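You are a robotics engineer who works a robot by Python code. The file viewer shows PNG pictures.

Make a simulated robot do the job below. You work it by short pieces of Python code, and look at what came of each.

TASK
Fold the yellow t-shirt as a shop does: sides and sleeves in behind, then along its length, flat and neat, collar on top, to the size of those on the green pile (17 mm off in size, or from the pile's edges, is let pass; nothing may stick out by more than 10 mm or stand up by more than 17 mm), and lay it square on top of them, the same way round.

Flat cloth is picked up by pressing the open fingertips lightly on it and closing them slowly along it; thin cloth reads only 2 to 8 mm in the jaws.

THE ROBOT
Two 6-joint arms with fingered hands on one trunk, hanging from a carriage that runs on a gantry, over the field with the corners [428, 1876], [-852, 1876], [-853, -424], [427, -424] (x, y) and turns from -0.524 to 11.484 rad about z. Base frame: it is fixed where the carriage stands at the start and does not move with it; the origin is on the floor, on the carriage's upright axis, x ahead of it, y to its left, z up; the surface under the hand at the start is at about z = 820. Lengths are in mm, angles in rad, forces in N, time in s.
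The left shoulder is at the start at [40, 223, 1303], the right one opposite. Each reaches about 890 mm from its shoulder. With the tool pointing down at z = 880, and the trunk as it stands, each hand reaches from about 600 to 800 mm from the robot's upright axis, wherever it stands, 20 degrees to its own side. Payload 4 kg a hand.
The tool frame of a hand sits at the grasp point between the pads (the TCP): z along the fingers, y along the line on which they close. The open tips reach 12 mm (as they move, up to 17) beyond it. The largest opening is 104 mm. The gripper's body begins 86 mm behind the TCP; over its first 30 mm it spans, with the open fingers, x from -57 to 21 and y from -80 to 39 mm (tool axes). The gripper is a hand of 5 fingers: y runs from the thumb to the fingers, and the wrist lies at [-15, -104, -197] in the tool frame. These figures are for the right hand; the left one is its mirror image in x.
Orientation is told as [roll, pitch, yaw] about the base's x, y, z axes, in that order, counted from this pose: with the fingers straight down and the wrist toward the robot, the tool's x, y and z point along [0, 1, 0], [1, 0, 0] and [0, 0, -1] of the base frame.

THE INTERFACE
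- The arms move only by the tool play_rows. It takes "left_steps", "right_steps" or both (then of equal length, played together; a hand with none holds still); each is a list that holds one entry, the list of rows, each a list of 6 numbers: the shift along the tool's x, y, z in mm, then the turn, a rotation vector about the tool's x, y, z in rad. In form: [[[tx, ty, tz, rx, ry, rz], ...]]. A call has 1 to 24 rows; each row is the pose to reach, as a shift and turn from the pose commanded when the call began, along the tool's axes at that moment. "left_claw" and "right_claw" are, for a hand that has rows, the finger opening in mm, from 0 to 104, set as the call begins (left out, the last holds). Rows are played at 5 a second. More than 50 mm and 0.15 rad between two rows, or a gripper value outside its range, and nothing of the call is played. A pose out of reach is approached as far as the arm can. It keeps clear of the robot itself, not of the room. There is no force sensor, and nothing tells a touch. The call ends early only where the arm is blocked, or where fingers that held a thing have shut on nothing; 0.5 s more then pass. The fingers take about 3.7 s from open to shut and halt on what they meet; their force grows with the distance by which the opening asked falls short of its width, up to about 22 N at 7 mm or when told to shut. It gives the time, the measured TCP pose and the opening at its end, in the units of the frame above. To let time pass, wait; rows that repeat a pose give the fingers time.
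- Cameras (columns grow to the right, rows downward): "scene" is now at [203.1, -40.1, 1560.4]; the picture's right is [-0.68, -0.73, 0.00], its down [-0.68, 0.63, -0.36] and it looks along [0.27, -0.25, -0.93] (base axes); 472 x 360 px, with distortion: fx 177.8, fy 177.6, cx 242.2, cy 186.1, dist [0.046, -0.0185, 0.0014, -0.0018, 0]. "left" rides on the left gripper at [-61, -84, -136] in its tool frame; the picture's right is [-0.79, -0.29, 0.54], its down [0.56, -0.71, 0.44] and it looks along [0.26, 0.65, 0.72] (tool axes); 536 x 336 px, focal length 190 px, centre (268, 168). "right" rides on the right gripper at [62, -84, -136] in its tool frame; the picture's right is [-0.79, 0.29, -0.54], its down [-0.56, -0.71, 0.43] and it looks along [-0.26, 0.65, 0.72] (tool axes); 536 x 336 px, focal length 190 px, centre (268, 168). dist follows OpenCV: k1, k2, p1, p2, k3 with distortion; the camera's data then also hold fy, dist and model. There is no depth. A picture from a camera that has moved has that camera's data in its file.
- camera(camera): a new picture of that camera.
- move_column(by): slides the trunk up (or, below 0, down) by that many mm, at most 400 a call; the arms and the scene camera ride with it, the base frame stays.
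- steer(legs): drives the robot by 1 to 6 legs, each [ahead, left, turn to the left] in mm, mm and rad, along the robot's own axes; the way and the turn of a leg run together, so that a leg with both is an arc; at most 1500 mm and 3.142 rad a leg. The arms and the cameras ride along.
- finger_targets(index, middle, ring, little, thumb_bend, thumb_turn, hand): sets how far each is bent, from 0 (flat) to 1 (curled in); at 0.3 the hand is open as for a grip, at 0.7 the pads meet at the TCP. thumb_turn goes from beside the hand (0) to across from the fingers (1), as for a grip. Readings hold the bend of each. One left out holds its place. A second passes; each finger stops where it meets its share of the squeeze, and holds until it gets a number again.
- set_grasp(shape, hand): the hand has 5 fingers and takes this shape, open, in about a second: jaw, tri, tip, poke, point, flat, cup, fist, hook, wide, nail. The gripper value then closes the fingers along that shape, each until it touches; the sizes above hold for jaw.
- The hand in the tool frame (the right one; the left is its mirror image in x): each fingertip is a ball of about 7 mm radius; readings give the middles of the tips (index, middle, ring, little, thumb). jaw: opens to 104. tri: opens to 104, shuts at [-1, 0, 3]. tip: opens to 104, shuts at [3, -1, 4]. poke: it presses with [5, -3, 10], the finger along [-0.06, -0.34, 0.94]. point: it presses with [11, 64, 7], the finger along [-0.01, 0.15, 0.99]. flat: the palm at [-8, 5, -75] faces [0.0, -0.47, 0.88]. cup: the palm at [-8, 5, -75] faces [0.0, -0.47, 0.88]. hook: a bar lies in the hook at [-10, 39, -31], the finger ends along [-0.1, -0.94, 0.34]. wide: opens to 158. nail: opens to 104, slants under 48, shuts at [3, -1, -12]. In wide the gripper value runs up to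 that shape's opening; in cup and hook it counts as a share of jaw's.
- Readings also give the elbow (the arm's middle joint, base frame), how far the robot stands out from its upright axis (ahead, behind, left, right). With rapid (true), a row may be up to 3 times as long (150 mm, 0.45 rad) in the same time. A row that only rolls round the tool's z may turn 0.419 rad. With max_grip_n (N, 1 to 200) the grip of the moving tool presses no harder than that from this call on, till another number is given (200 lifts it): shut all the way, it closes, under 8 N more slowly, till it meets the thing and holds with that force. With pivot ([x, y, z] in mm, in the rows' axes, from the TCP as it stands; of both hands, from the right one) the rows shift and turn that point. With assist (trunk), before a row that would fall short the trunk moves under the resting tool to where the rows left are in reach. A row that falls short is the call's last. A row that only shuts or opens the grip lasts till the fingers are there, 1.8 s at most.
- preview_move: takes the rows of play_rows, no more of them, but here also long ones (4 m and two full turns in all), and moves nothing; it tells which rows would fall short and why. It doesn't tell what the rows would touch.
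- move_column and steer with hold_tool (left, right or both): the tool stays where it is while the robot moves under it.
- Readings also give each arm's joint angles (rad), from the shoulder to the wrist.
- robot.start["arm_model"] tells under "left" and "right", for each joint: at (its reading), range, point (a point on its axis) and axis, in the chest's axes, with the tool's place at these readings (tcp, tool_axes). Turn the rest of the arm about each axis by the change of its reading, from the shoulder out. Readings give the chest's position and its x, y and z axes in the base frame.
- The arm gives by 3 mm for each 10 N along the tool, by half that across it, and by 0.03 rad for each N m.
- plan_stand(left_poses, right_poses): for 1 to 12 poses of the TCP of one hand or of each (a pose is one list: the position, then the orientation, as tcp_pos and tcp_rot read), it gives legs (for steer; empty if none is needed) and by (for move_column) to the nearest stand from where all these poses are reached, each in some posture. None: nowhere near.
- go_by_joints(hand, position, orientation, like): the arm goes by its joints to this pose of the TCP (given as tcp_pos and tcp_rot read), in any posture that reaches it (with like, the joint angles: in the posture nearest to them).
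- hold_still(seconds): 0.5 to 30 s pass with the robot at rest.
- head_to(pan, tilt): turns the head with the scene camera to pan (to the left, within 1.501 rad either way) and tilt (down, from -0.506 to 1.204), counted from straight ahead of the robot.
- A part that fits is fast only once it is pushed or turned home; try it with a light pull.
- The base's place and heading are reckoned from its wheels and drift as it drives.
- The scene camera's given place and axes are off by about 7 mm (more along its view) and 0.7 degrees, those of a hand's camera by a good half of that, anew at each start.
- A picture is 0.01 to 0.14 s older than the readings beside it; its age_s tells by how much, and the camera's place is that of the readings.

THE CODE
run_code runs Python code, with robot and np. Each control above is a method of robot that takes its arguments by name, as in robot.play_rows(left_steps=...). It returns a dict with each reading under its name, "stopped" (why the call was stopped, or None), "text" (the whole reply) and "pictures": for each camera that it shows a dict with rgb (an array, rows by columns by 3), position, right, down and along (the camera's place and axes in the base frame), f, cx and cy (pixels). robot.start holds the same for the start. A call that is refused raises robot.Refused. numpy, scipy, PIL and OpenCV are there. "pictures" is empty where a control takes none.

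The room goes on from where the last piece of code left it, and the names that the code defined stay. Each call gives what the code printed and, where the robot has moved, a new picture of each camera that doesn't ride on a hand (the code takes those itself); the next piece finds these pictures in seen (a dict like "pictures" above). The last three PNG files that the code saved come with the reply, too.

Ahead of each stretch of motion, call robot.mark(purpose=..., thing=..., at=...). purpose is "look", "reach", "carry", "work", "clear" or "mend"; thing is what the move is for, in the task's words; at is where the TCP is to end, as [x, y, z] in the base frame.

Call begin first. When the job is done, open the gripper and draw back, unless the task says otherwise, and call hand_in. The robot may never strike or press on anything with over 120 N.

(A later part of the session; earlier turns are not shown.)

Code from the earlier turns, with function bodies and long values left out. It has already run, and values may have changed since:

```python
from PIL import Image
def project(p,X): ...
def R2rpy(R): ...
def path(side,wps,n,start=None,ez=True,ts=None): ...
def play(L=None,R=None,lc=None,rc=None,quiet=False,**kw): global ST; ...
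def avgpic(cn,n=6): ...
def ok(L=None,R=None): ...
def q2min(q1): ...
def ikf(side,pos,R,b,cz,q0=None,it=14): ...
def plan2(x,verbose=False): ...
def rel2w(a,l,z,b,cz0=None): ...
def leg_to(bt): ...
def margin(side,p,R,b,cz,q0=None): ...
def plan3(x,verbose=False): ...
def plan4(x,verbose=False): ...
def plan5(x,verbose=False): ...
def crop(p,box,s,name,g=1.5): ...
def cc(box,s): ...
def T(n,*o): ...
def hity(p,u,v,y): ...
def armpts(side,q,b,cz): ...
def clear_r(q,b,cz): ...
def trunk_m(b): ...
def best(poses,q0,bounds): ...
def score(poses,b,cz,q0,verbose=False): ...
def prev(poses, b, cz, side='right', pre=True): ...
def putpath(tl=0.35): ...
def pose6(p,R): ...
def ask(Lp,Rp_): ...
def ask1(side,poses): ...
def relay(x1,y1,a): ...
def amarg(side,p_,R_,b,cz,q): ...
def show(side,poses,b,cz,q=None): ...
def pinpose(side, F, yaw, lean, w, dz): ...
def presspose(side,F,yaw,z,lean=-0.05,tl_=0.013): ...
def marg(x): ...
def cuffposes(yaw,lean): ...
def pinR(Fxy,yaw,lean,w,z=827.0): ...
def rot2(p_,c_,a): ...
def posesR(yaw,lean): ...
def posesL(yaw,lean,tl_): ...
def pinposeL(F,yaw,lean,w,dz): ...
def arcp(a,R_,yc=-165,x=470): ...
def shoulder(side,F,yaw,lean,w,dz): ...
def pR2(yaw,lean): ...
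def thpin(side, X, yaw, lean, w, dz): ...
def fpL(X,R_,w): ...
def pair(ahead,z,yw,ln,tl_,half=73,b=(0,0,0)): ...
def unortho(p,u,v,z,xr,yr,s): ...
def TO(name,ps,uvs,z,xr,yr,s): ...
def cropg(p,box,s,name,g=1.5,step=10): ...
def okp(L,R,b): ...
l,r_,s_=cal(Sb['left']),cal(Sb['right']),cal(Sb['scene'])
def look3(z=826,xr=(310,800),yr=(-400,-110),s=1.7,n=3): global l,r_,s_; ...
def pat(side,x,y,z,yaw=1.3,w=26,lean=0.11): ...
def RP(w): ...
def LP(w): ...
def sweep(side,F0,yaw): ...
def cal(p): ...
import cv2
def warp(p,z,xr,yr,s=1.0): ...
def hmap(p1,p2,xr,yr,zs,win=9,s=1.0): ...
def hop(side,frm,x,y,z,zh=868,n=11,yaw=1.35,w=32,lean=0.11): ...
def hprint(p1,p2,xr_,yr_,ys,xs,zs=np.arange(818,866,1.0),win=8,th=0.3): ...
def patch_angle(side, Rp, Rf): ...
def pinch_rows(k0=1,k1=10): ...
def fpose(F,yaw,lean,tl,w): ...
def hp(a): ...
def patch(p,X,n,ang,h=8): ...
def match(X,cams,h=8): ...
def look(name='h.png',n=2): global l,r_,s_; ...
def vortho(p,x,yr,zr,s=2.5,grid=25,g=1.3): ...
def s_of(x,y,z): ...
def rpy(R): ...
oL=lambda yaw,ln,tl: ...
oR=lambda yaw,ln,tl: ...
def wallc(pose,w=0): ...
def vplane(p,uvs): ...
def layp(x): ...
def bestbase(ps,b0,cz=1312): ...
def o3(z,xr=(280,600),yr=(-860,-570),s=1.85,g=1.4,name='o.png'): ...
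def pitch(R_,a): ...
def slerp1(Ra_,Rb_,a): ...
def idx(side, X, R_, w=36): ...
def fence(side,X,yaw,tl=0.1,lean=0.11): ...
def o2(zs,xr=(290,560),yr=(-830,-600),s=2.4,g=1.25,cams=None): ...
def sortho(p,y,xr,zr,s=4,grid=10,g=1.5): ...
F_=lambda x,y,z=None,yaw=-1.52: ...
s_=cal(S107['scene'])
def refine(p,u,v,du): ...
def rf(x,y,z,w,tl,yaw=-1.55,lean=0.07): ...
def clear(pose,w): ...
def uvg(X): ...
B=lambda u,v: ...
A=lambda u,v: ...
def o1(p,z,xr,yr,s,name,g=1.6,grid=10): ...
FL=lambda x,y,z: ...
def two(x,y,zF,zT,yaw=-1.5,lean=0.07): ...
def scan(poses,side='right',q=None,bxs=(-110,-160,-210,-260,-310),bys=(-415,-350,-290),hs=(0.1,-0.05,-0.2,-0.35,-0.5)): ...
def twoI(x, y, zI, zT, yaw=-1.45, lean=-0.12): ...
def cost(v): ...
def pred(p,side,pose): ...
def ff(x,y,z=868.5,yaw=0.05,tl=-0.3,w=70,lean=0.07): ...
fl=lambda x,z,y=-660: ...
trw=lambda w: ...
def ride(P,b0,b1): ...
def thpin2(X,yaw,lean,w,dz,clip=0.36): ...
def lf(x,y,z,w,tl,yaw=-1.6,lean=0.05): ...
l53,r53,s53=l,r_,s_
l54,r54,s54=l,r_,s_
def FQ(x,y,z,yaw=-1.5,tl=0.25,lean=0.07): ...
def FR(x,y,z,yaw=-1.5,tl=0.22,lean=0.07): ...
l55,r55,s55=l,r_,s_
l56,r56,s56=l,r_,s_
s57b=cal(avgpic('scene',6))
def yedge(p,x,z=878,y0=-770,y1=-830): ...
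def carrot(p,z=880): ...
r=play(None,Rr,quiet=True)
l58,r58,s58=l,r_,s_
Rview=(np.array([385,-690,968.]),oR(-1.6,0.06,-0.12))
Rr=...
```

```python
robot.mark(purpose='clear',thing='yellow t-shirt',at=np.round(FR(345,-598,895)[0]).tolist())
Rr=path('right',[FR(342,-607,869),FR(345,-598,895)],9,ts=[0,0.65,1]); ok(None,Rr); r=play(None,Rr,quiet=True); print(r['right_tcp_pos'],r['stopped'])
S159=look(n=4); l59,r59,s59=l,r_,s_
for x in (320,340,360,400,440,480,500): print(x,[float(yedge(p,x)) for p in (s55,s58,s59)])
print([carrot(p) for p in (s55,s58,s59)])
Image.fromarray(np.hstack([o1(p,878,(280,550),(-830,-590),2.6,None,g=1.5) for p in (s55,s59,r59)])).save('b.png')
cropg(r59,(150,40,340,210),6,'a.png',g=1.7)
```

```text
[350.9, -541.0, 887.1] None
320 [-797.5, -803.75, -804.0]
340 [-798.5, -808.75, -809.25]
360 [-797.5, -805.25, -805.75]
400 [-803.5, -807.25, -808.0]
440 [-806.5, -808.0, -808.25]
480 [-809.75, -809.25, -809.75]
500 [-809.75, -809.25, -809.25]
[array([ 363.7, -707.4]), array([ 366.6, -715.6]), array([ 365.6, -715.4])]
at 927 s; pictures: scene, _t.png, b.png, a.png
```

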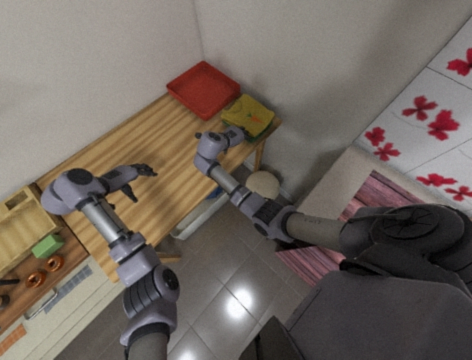

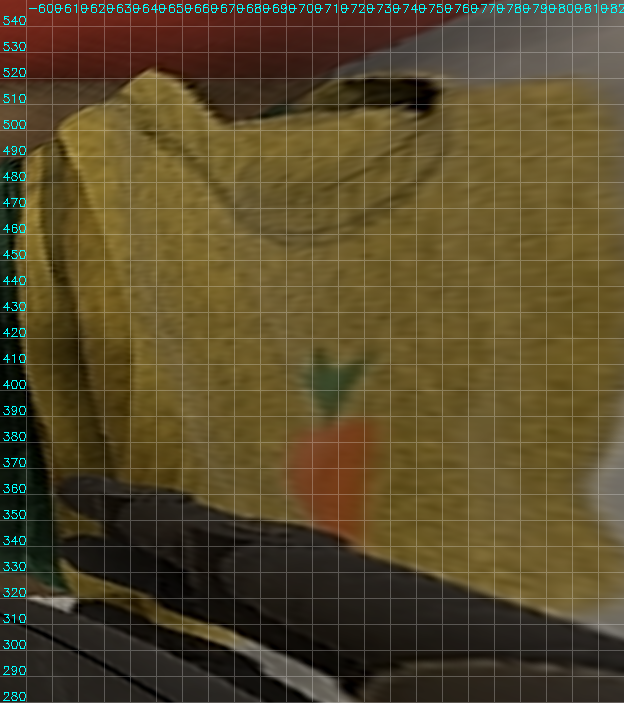

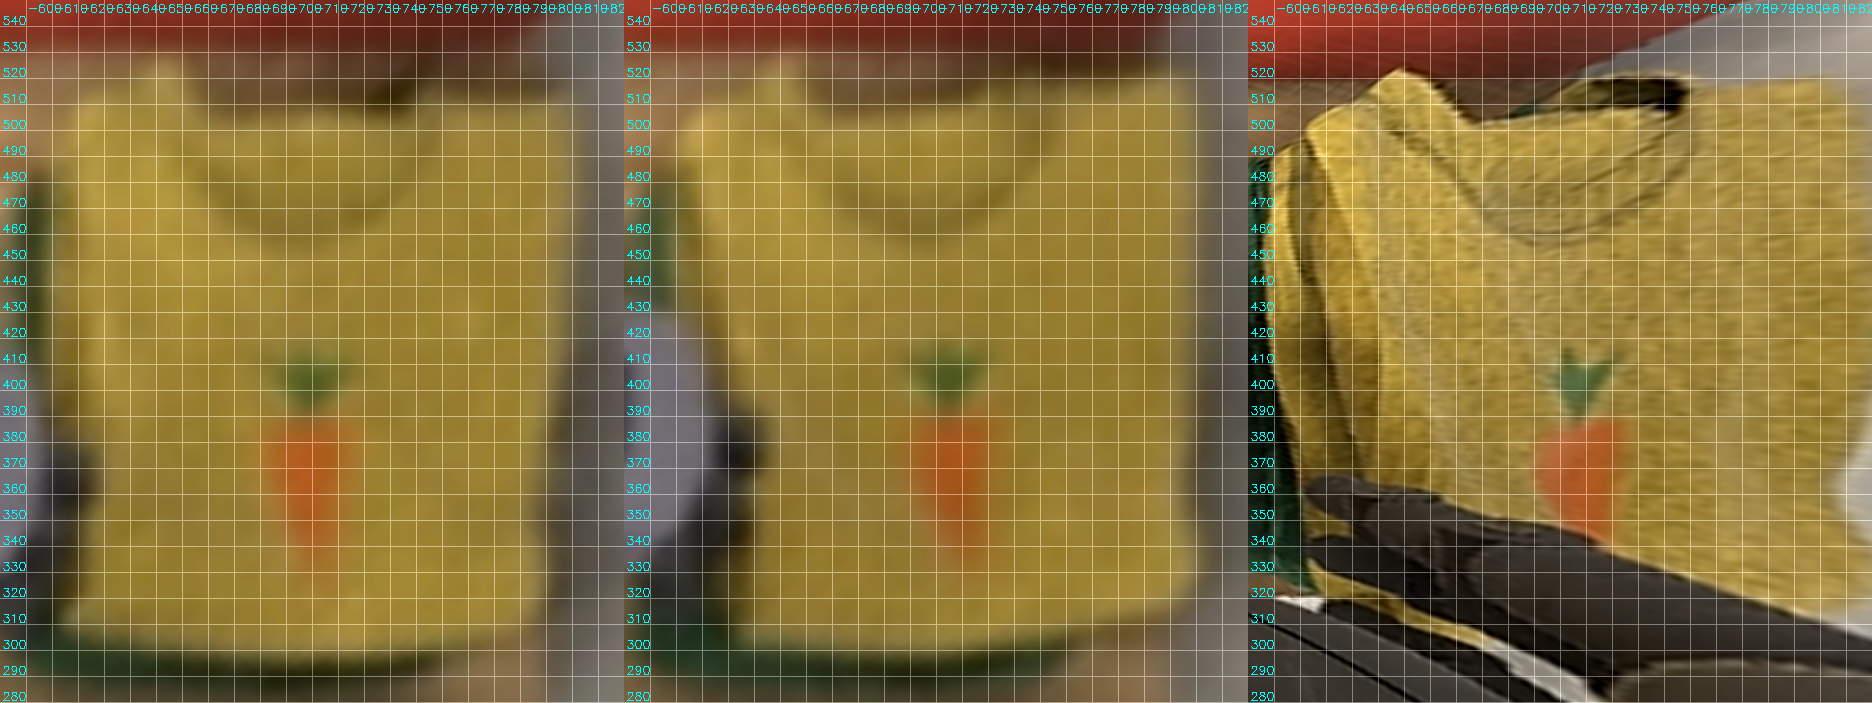

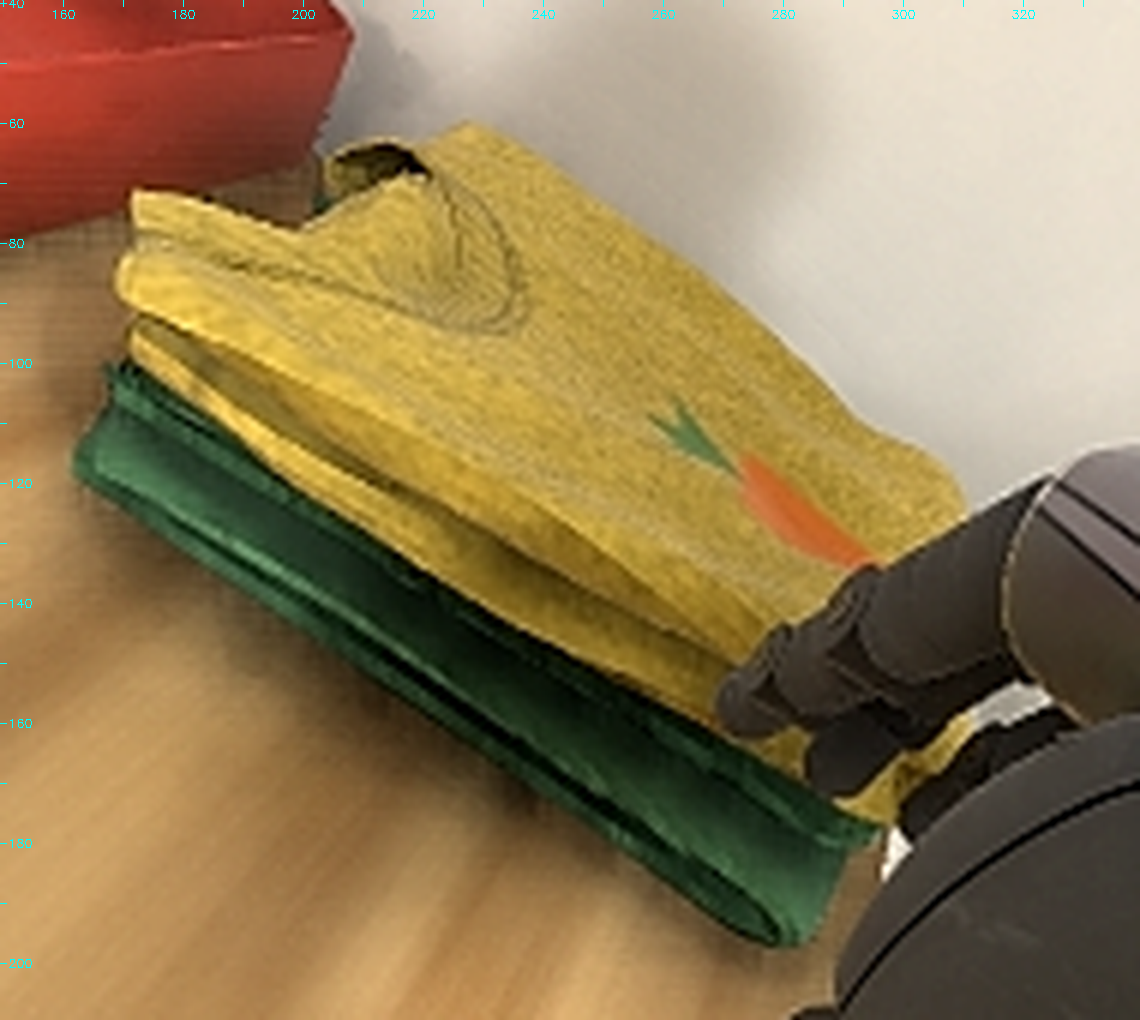

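```python
Rview=(np.array([380,-702,968.]),oR(-1.6,0.06,-0.12))
robot.mark(purpose='look',thing='yellow t-shirt on the pile',at=Rview[0].tolist())
Rr=path('right',[(np.array([358,-570,935.]),oR(-1.52,0.06,0.12)),Rview],10); ok(None,Rr); r=play(None,Rr,quiet=True); print(r['right_tcp_pos'],r['stopped'])
S160=look(n=4); l60,r60,s60=l,r_,s_
Image.fromarray(o1(r60,874,(285,545),(-830,-595),4,None,g=1.2)).save('a.png')
```

```text
[379.9, -702.1, 968.6] None
at 929 s; pictures: scene, h.png, _t.png, a.png
```

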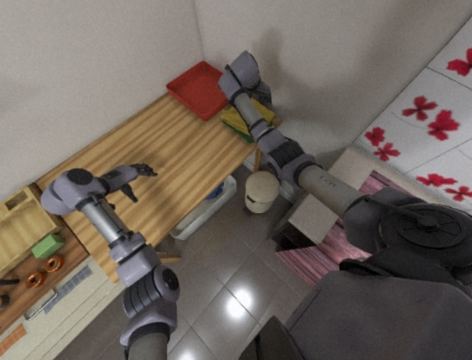

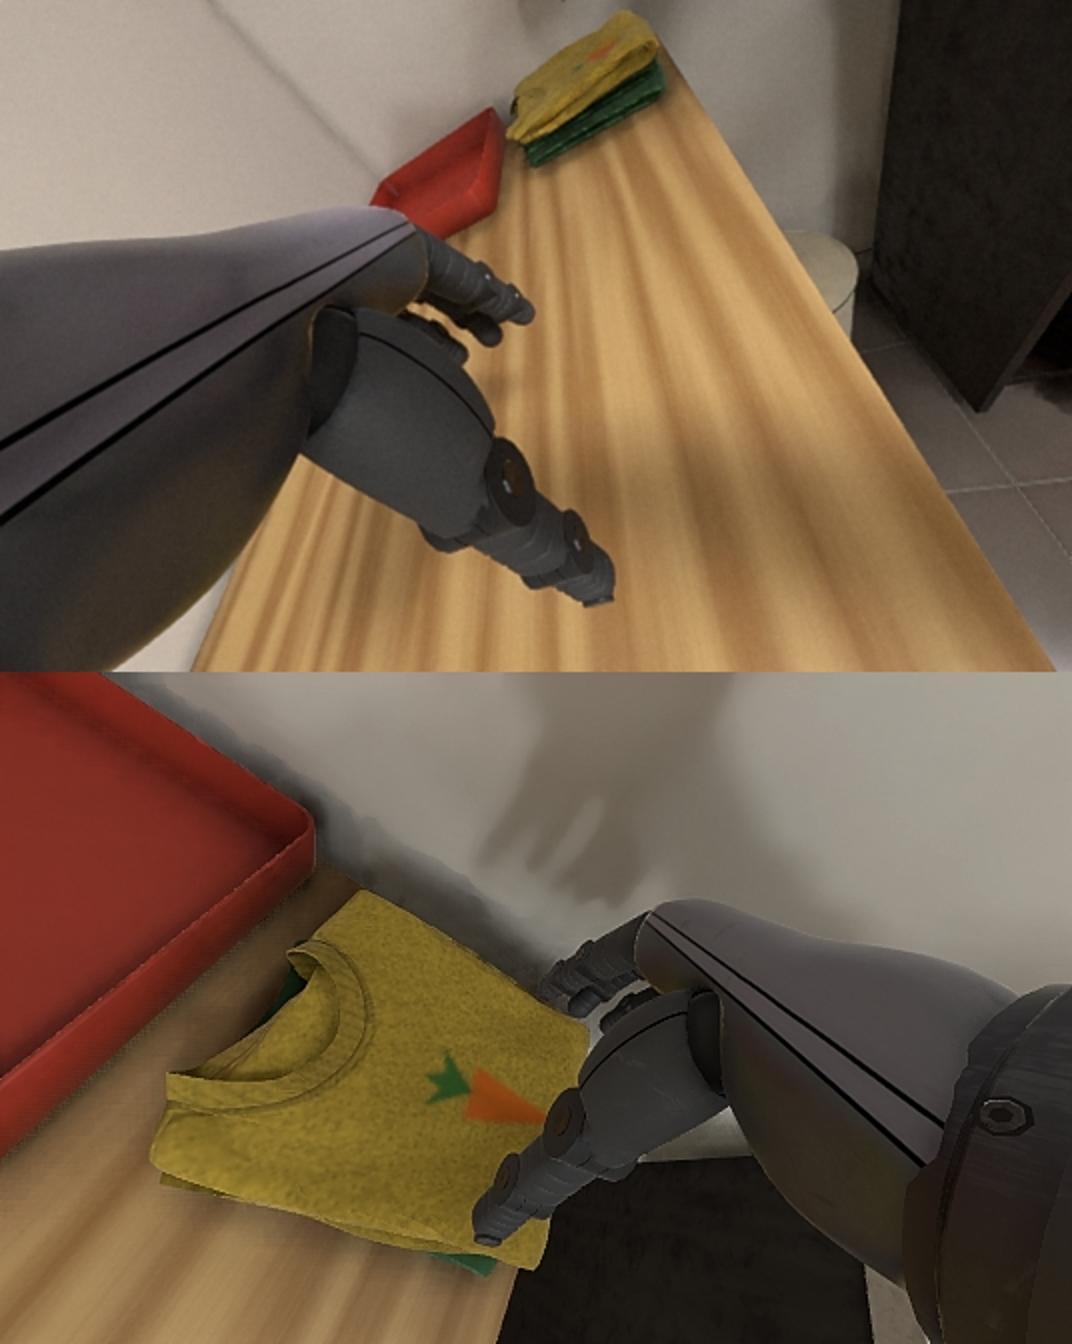

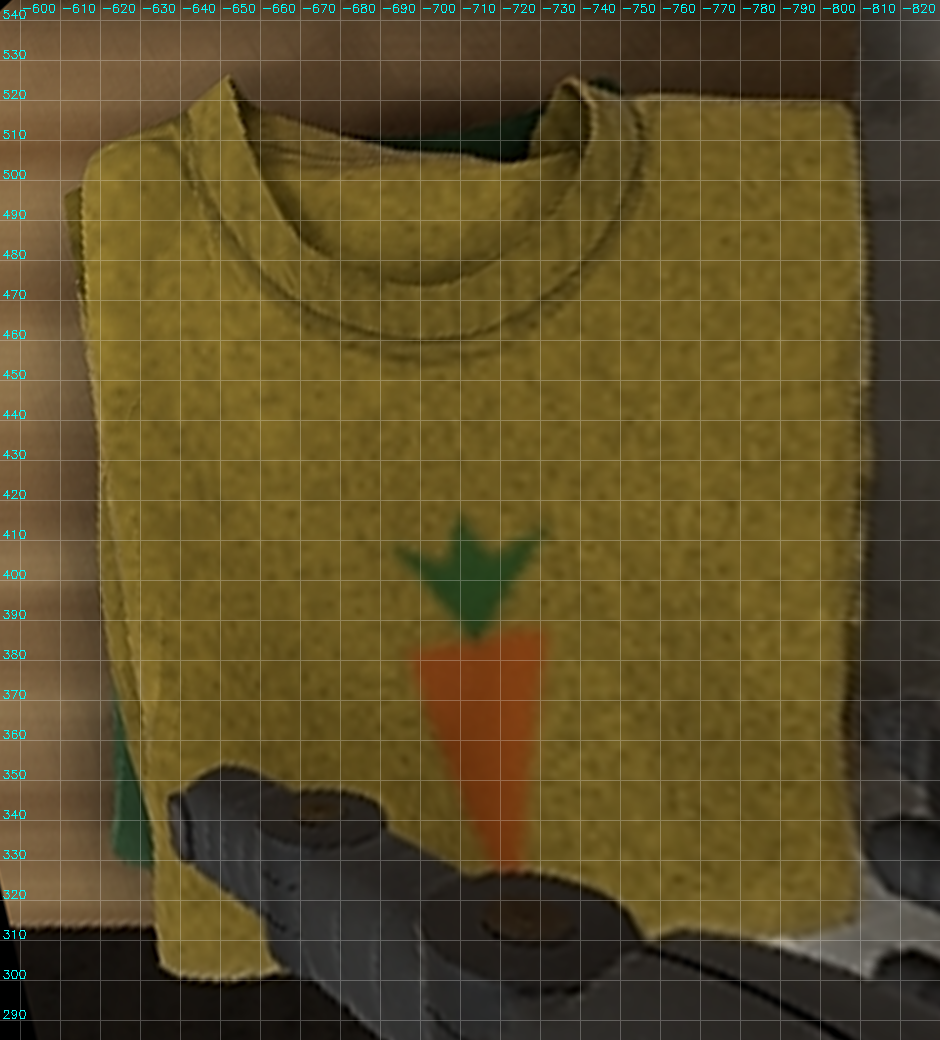

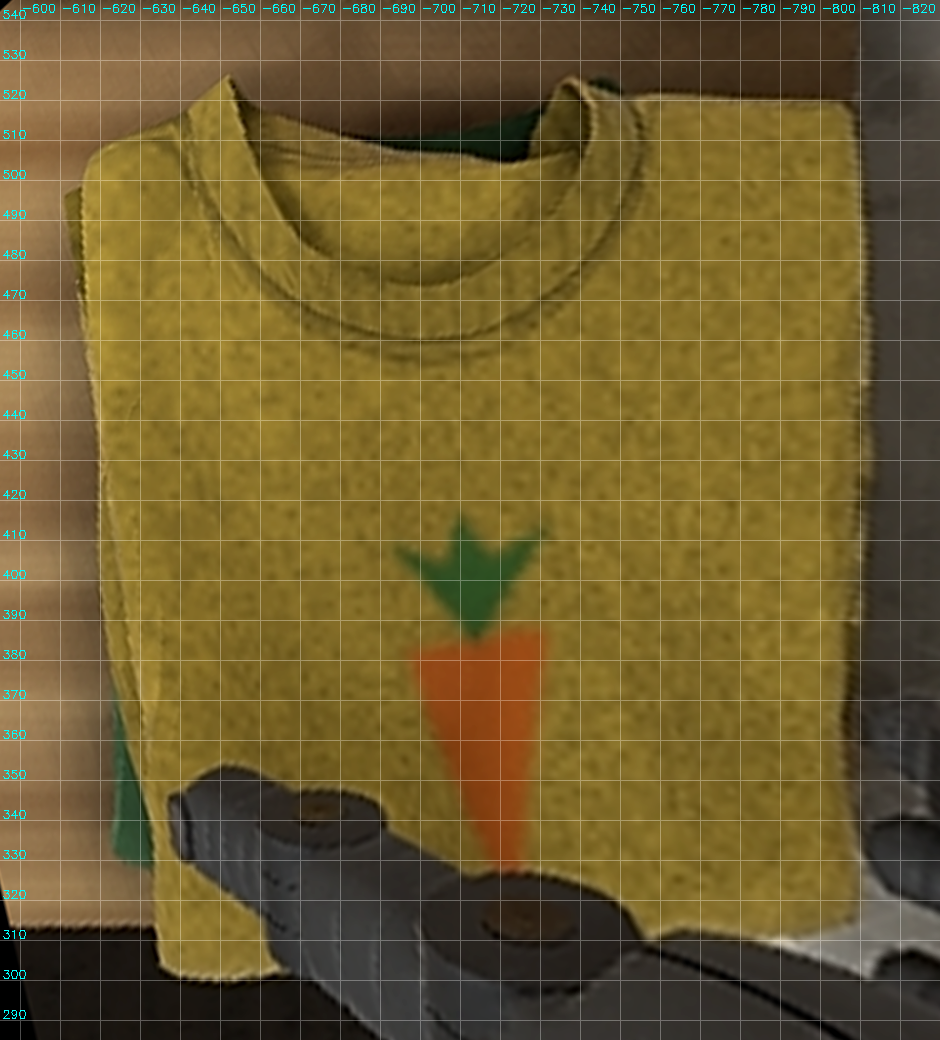

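```python
pics={}
for k,v in list(globals().items()):
    if isinstance(v,dict):
        if 'rgb' in v and 'position' in v: pics[k]=v
        else:
            for c in ('left','right'):
                if c in v and isinstance(v[c],dict) and 'rgb' in v[c]: pics[k+'.'+c]=v[c]
res=[]
xs=np.arange(340,490,10.); ys=np.arange(-790,-640,10.); X,Y=np.meshgrid(xs,ys); W=np.stack([X,Y,np.full_like(X,858)],-1).reshape(-1,3)
for k,p in pics.items():
    if np.asarray(p['rgb']).shape[1]!=536: continue
    uv=project(p,W); m=(uv[:,0]>0)&(uv[:,0]<535)&(uv[:,1]>0)&(uv[:,1]<335)
    if m.mean()<0.4: continue
    c=np.asarray(p['rgb'],float)[uv[m,1].astype(int),uv[m,0].astype(int)]
    g=((c[:,1]>1.25*c[:,0])&(c[:,1]>1.1*c[:,2])).sum()/len(W)
    if g>0.3: res.append((k,round(g,2),np.round(p['position']).tolist()))
for x in res: print(x)
```

```text
('R1p', np.float64(0.55), [412.0, -590.0, 1187.0])
('S5.right', np.float64(0.88), [645.0, -108.0, 962.0])
('S9.left', np.float64(0.95), [470.0, -189.0, 1215.0])
('S10.left', np.float64(0.69), [523.0, -77.0, 1215.0])
('S11.left', np.float64(0.75), [523.0, -77.0, 1215.0])
('S12.left', np.float64(0.81), [523.0, -77.0, 1215.0])
('S14.left', np.float64(0.81), [523.0, -77.0, 1216.0])
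('S15.left', np.float64(0.72), [523.0, -77.0, 1215.0])
('S16.left', np.float64(0.68), [174.0, -268.0, 1001.0])
('S35.left', np.float64(0.65), [392.0, 6.0, 1258.0])
('pl9', np.float64(0.89), [476.0, -193.0, 1204.0])
('S42.left', np.float64(0.8), [400.0, -236.0, 1015.0])
('S51.left', np.float64(0.4), [438.0, -180.0, 1172.0])
('S53.left', np.float64(0.83), [486.0, -180.0, 1187.0])
('S57.left', np.float64(0.44), [390.0, -175.0, 1146.0])
('S61.left', np.float64(0.48), [386.0, -16.0, 1000.0])
('Sb.left', np.float64(0.39), [386.0, -16.0, 999.0])
('S62.left', np.float64(0.49), [387.0, 7.0, 962.0])
('S63.left', np.float64(0.5), [391.0, -60.0, 1019.0])
('S64.left', np.float64(0.72), [402.0, -116.0, 1046.0])
('S66.left', np.float64(0.61), [418.0, -104.0, 1050.0])
('S68.left', np.float64(0.38), [406.0, -63.0, 1026.0])
('S69.left', np.float64(0.44), [406.0, -64.0, 1026.0])
('S95.left', np.float64(0.61), [473.0, -532.0, 1236.0])
('S95.right', np.float64(0.64), [423.0, -625.0, 1265.0])
('S96.left', np.float64(0.99), [447.0, -537.0, 1212.0])
('S97.left', np.float64(0.74), [454.0, -580.0, 1124.0])
('S98.left', np.float64(0.93), [380.0, -582.0, 1123.0])
('S98.right', np.float64(0.44), [387.0, -679.0, 1134.0])
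('S99.left', np.float64(0.6), [313.0, -582.0, 1060.0])
('S99.right', np.float64(0.67), [301.0, -681.0, 1063.0])
at 929 s; pictures: none, as the robot has not moved
```

```python
def calp(k):
    p=pics[k]
    return cal(p) if 'cam' in p else p
ims=[o1(calp(k),852,(270,590),(-850,-580),2.2,None,g=1.7) for k in ('S96.left','S95.right','S98.left')]
ims2=[o1(p,852,(270,590),(-850,-580),2.2,None,g=1.7) for p in (calp('S99.left'),calp('R1p'),r60)]
Image.fromarray(np.hstack(ims)).save('a.png'); Image.fromarray(np.hstack(ims2)).save('b.png')
```

```text
at 929 s; pictures: _t.png, a.png, b.png
```

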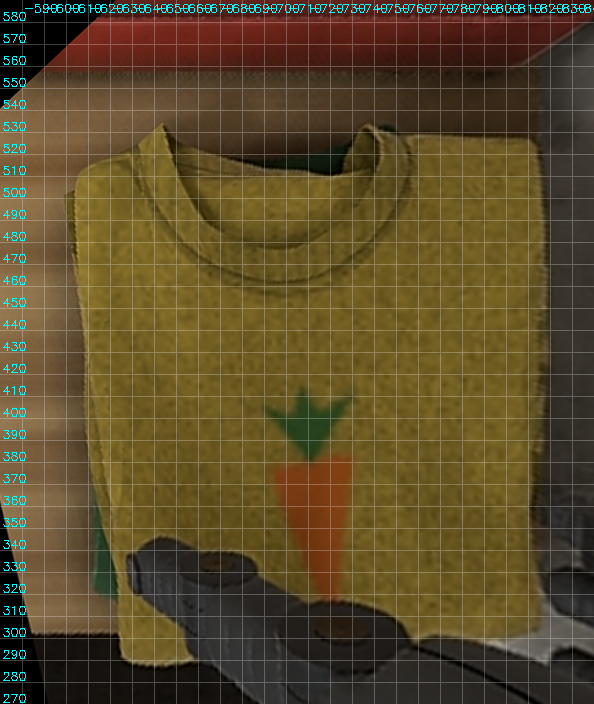

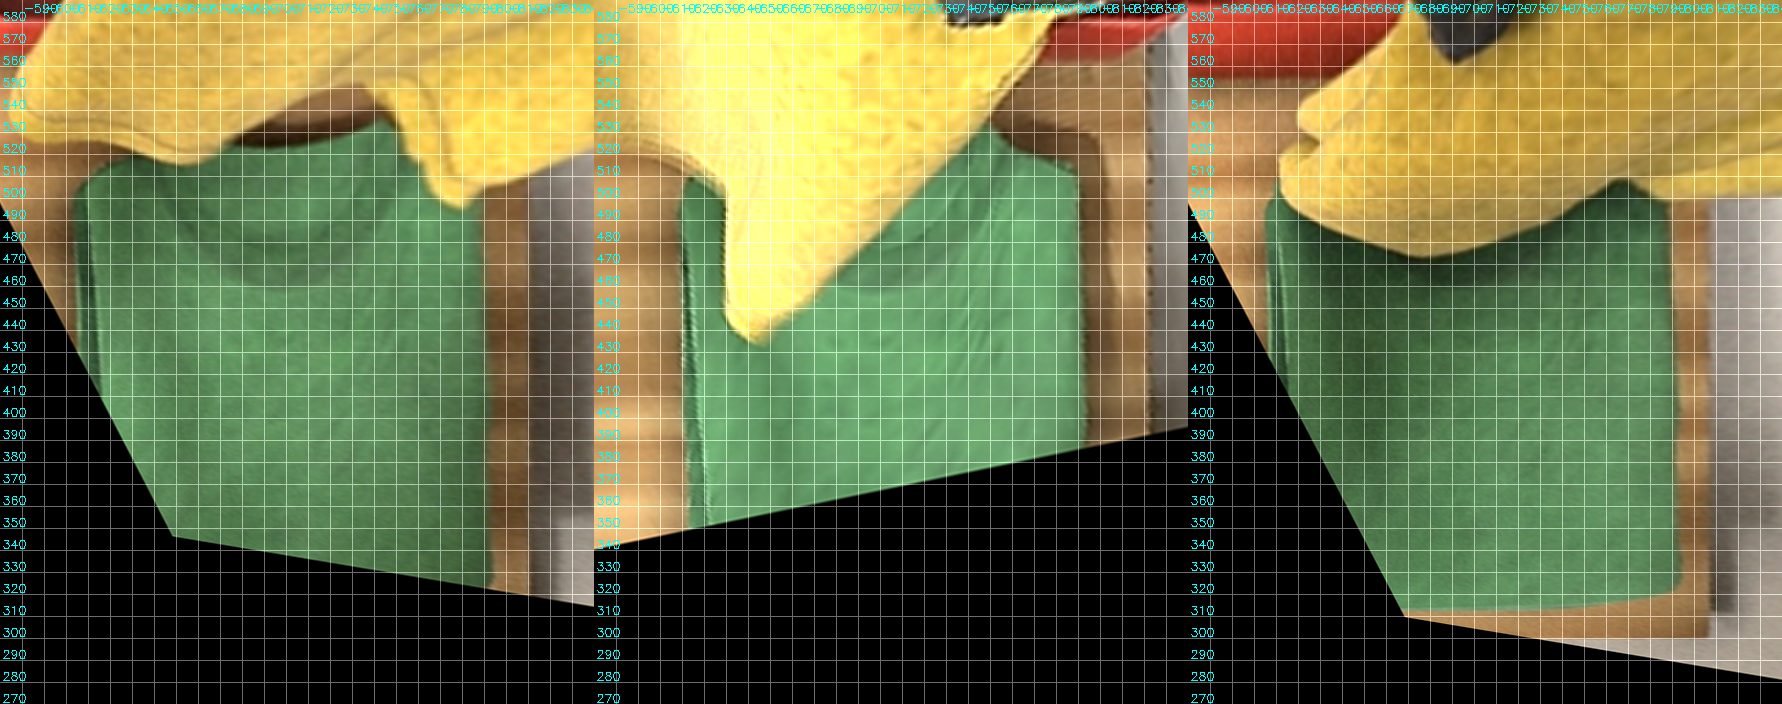

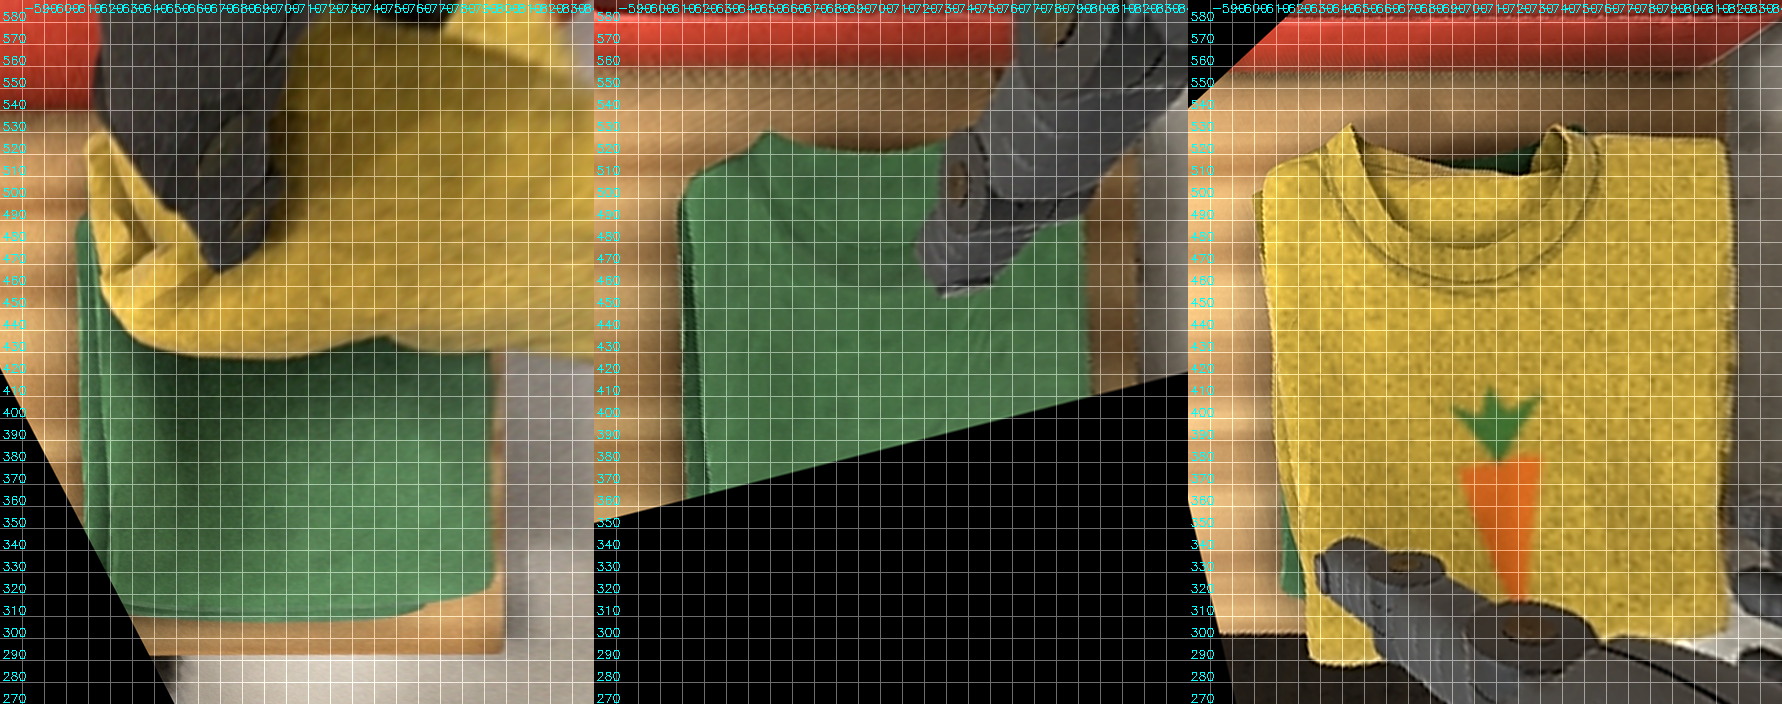

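```python
hprint(r60,r59,(300,530),(-812,-610),list(range(-625,-810,-15)),list(range(520,300,-15)),zs=np.arange(860,905,1.0),win=8,th=0.25)
Image.fromarray(np.vstack([sortho(l60,-635,(280,550),(815,935),s=4,g=1.6),sortho(l60,-800,(280,550),(830,910),s=4,g=1.6),sortho(r59,-800,(280,550),(830,910),s=4,g=1.8)])).save('a.png')
cropg(r60,(65,100,300,310),5,'b.png',g=1.4)
```

```text
x\y   -625  -640  -655  -670  -685  -700  -715  -730  -745  -760  -775  -790  -805
 520   874     .   882   890   874   875     .     .     .     .   860   860   877
 505   877     .   870     .   872   875   886   885   885     .   860   860     .
 490   866   881   885   875   875   876   886   885   885     .   885     .     .
 475   865   884   885   875     .   885   881   883   884   884   886     .   877
 460   864   884   884   884   881   880   880   881   884   884   886   888     .
 445   863   884   884   885   882   881   880   881   883   884   886     .   871
 430   862   862   883   885     .   880   880   881   883   884   886     .   871
 415   879   878   883   884   887   880   880   880   881   885   885     .   886
 400   889   877     .   882   883   881   880   879   882   884   884   904   892
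 385   866     .     .   880   881   881   880   880   883     .   884   891   904
 370   866   863   888   888   889   894   880   882   886     .   883   889   872
 355   865     .   887   891   889   898   896   893   887   887   887     .   871
 340   864     .     .   890   894   898   894   891   892   894   890     .     .
 325   864   863   873   876     .     .   893   891   897   893   891   890     .
 310   865   897     .   882     .     .   889   889     .   903   891   889     .
at 929 s; pictures: a.png, b.png
```

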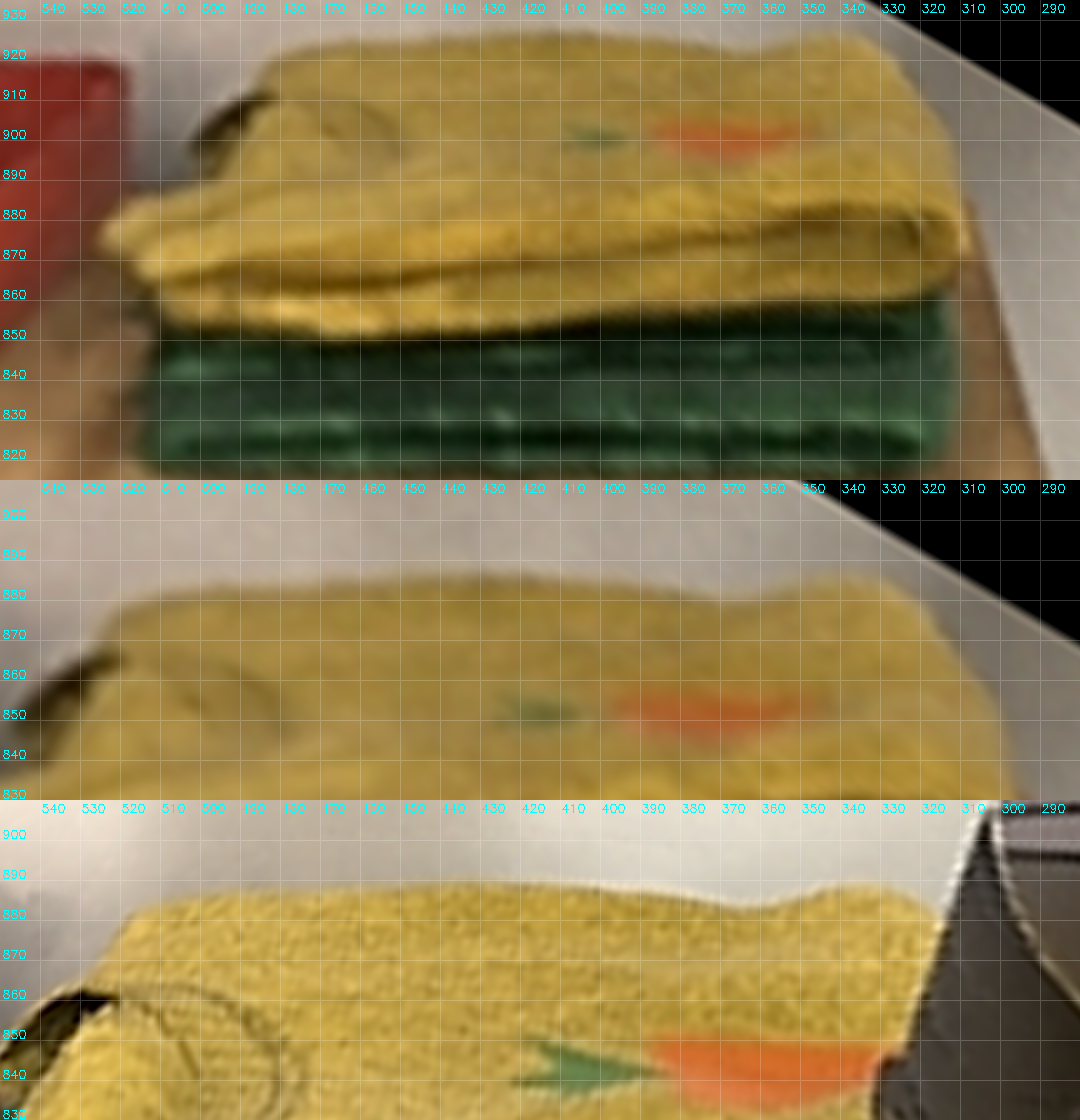

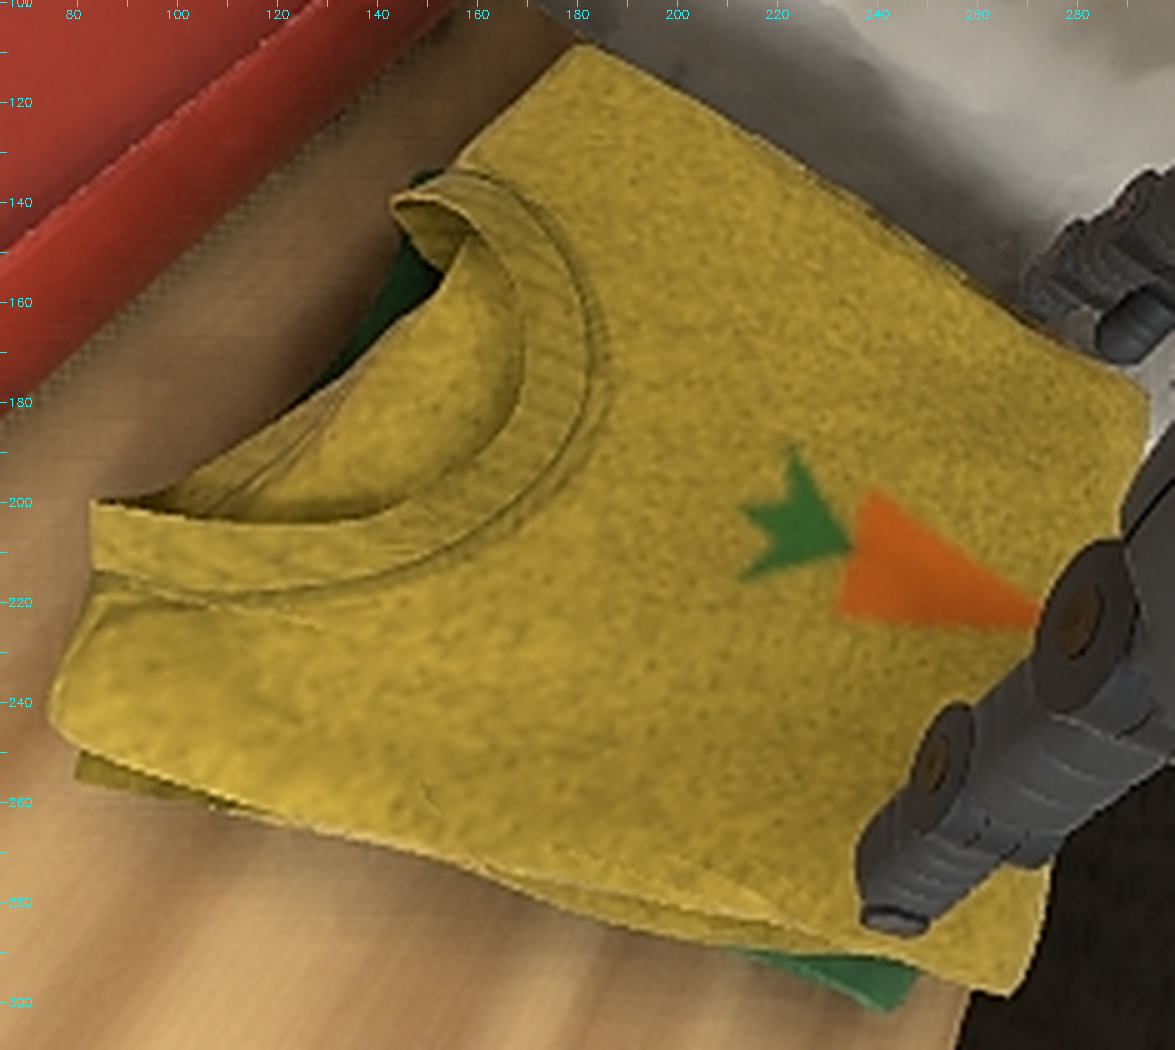

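```python
def cline(p,x,z):
    ys=np.arange(-760,-670,0.25); W=np.stack([np.stack([np.full_like(ys,xx),ys,np.full_like(ys,z)],-1) for xx in (x-1,x,x+1)])
    uv=project(p,W).astype(np.float32); im=cv2.remap(np.asarray(p['rgb'],np.float32),uv[...,0],uv[...,1],cv2.INTER_CUBIC).mean(0)
    w=np.clip(im[:,0]/im[:,1]-1.3,0,None)*(im[:,0]>60)
    return (w*ys).sum()/w.sum() if w.sum()>0.3 else np.nan
zs=np.arange(870,905,0.5)
for nm,(pa,pb) in {'r60/r59':(r60,r59),'r60/l60':(r60,l60),'r54/r55':(r54,r55),'r53/l53':(r53,l53),'r54/l54':(r54,l54)}.items():
    out=[]
    for x in (378,370,360,352,345,338,332,326):
        d=np.array([cline(pa,x,z)-cline(pb,x,z) for z in zs])
        out.append('%d:%s'%(x,'%.1f'%zs[np.nanargmin(abs(d))] if np.isfinite(d).any() and np.nanmin(abs(d))<1.5 else '-'))
    print(nm,out)
```

```text
r60/r59 ['378:881.0', '370:879.5', '360:879.5', '352:880.0', '345:881.5', '338:-', '332:-', '326:-']
r60/l60 ['378:877.0', '370:876.5', '360:876.5', '352:878.0', '345:877.5', '338:-', '332:-', '326:-']
r54/r55 ['378:881.0', '370:880.0', '360:879.5', '352:880.0', '345:881.0', '338:881.5', '332:-', '326:-']
code487:4: RuntimeWarning: invalid value encountered in divide
  w=np.clip(im[:,0]/im[:,1]-1.3,0,None)*(im[:,0]>60)
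r53/l53 ['378:877.5', '370:876.5', '360:877.0', '352:877.5', '345:878.5', '338:-', '332:-', '326:-']
r54/l54 ['378:877.0', '370:876.0', '360:876.0', '352:877.0', '345:878.0', '338:879.0', '332:880.0', '326:-']
at 929 s; pictures: none, as the robot has not moved
```

```python
def strip(p,z=880,xr=(340,530),yr=(-825,-775),s=6,g=1.6):
    xs=np.arange(xr[1],xr[0],-1/s); ys=np.arange(yr[1],yr[0],-1/s); Y,X=np.meshgrid(ys,xs)
    uv=project(p,np.stack([X,Y,np.full_like(X,z)],-1)).astype(np.float32)
    im=np.clip(cv2.remap(np.asarray(p['rgb'],np.float32),uv[...,0],uv[...,1],cv2.INTER_CUBIC)*g,0,255).astype(np.uint8)
    for y in range(-820,-775,10):
        c=int((yr[1]-y)*s); cv2.line(im,(c,0),(c,14),(0,255,255),1); cv2.putText(im,str(y),(c-16,28),0,0.4,(0,255,255),1)
        for x in range(350,530,10): cv2.circle(im,(c,int((xr[1]-x)*s)),1,(0,255,255),-1)
    for x in range(360,530,20): cv2.putText(im,str(x),(2,int((xr[1]-x)*s)),0,0.4,(0,255,255),1)
    return im
near=sorted([(int(p['position'][1]),k,np.round(p['position']).tolist()) for k,p in pics.items() if k.startswith('S1') and len(k.split('.')[0])==4 and int(k[1:4])>=140 and k.endswith('right')])
print(near)
Image.fromarray(np.hstack([strip(p) for p in (r53,r54,r60)])).save('a.png')
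```

```text
[(-676, 'S152.right', [540.0, -676.0, 1113.0]), (-676, 'S153.right', [540.0, -676.0, 1113.0]), (-674, 'S150.right', [532.0, -674.0, 1094.0]), (-674, 'S151.right', [548.0, -675.0, 1047.0]), (-644, 'S145.right', [534.0, -645.0, 1087.0]), (-640, 'S149.right', [487.0, -640.0, 1092.0]), (-637, 'S160.right', [436.0, -638.0, 1116.0]), (-636, 'S143.right', [475.0, -636.0, 1033.0]), (-634, 'S141.right', [447.0, -634.0, 1033.0]), (-633, 'S140.right', [430.0, -634.0, 1030.0]), (-632, 'S142.right', [461.0, -633.0, 1033.0]), (-630, 'S154.right', [434.0, -630.0, 1112.0]), (-625, 'S148.right', [401.0, -625.0, 1019.0]), (-622, 'S146.right', [445.0, -623.0, 1020.0]), (-622, 'S147.right', [421.0, -622.0, 1019.0]), (-618, 'S144.right', [433.0, -619.0, 1095.0]), (-464, 'S158.right', [391.0, -465.0, 979.0]), (-457, 'S157.right', [389.0, -457.0, 978.0]), (-449, 'S156.right', [391.0, -450.0, 976.0]), (-426, 'S159.right', [394.0, -426.0, 1006.0]), (-424, 'S155.right', [395.0, -424.0, 983.0])]
at 929 s; pictures: a.png
```

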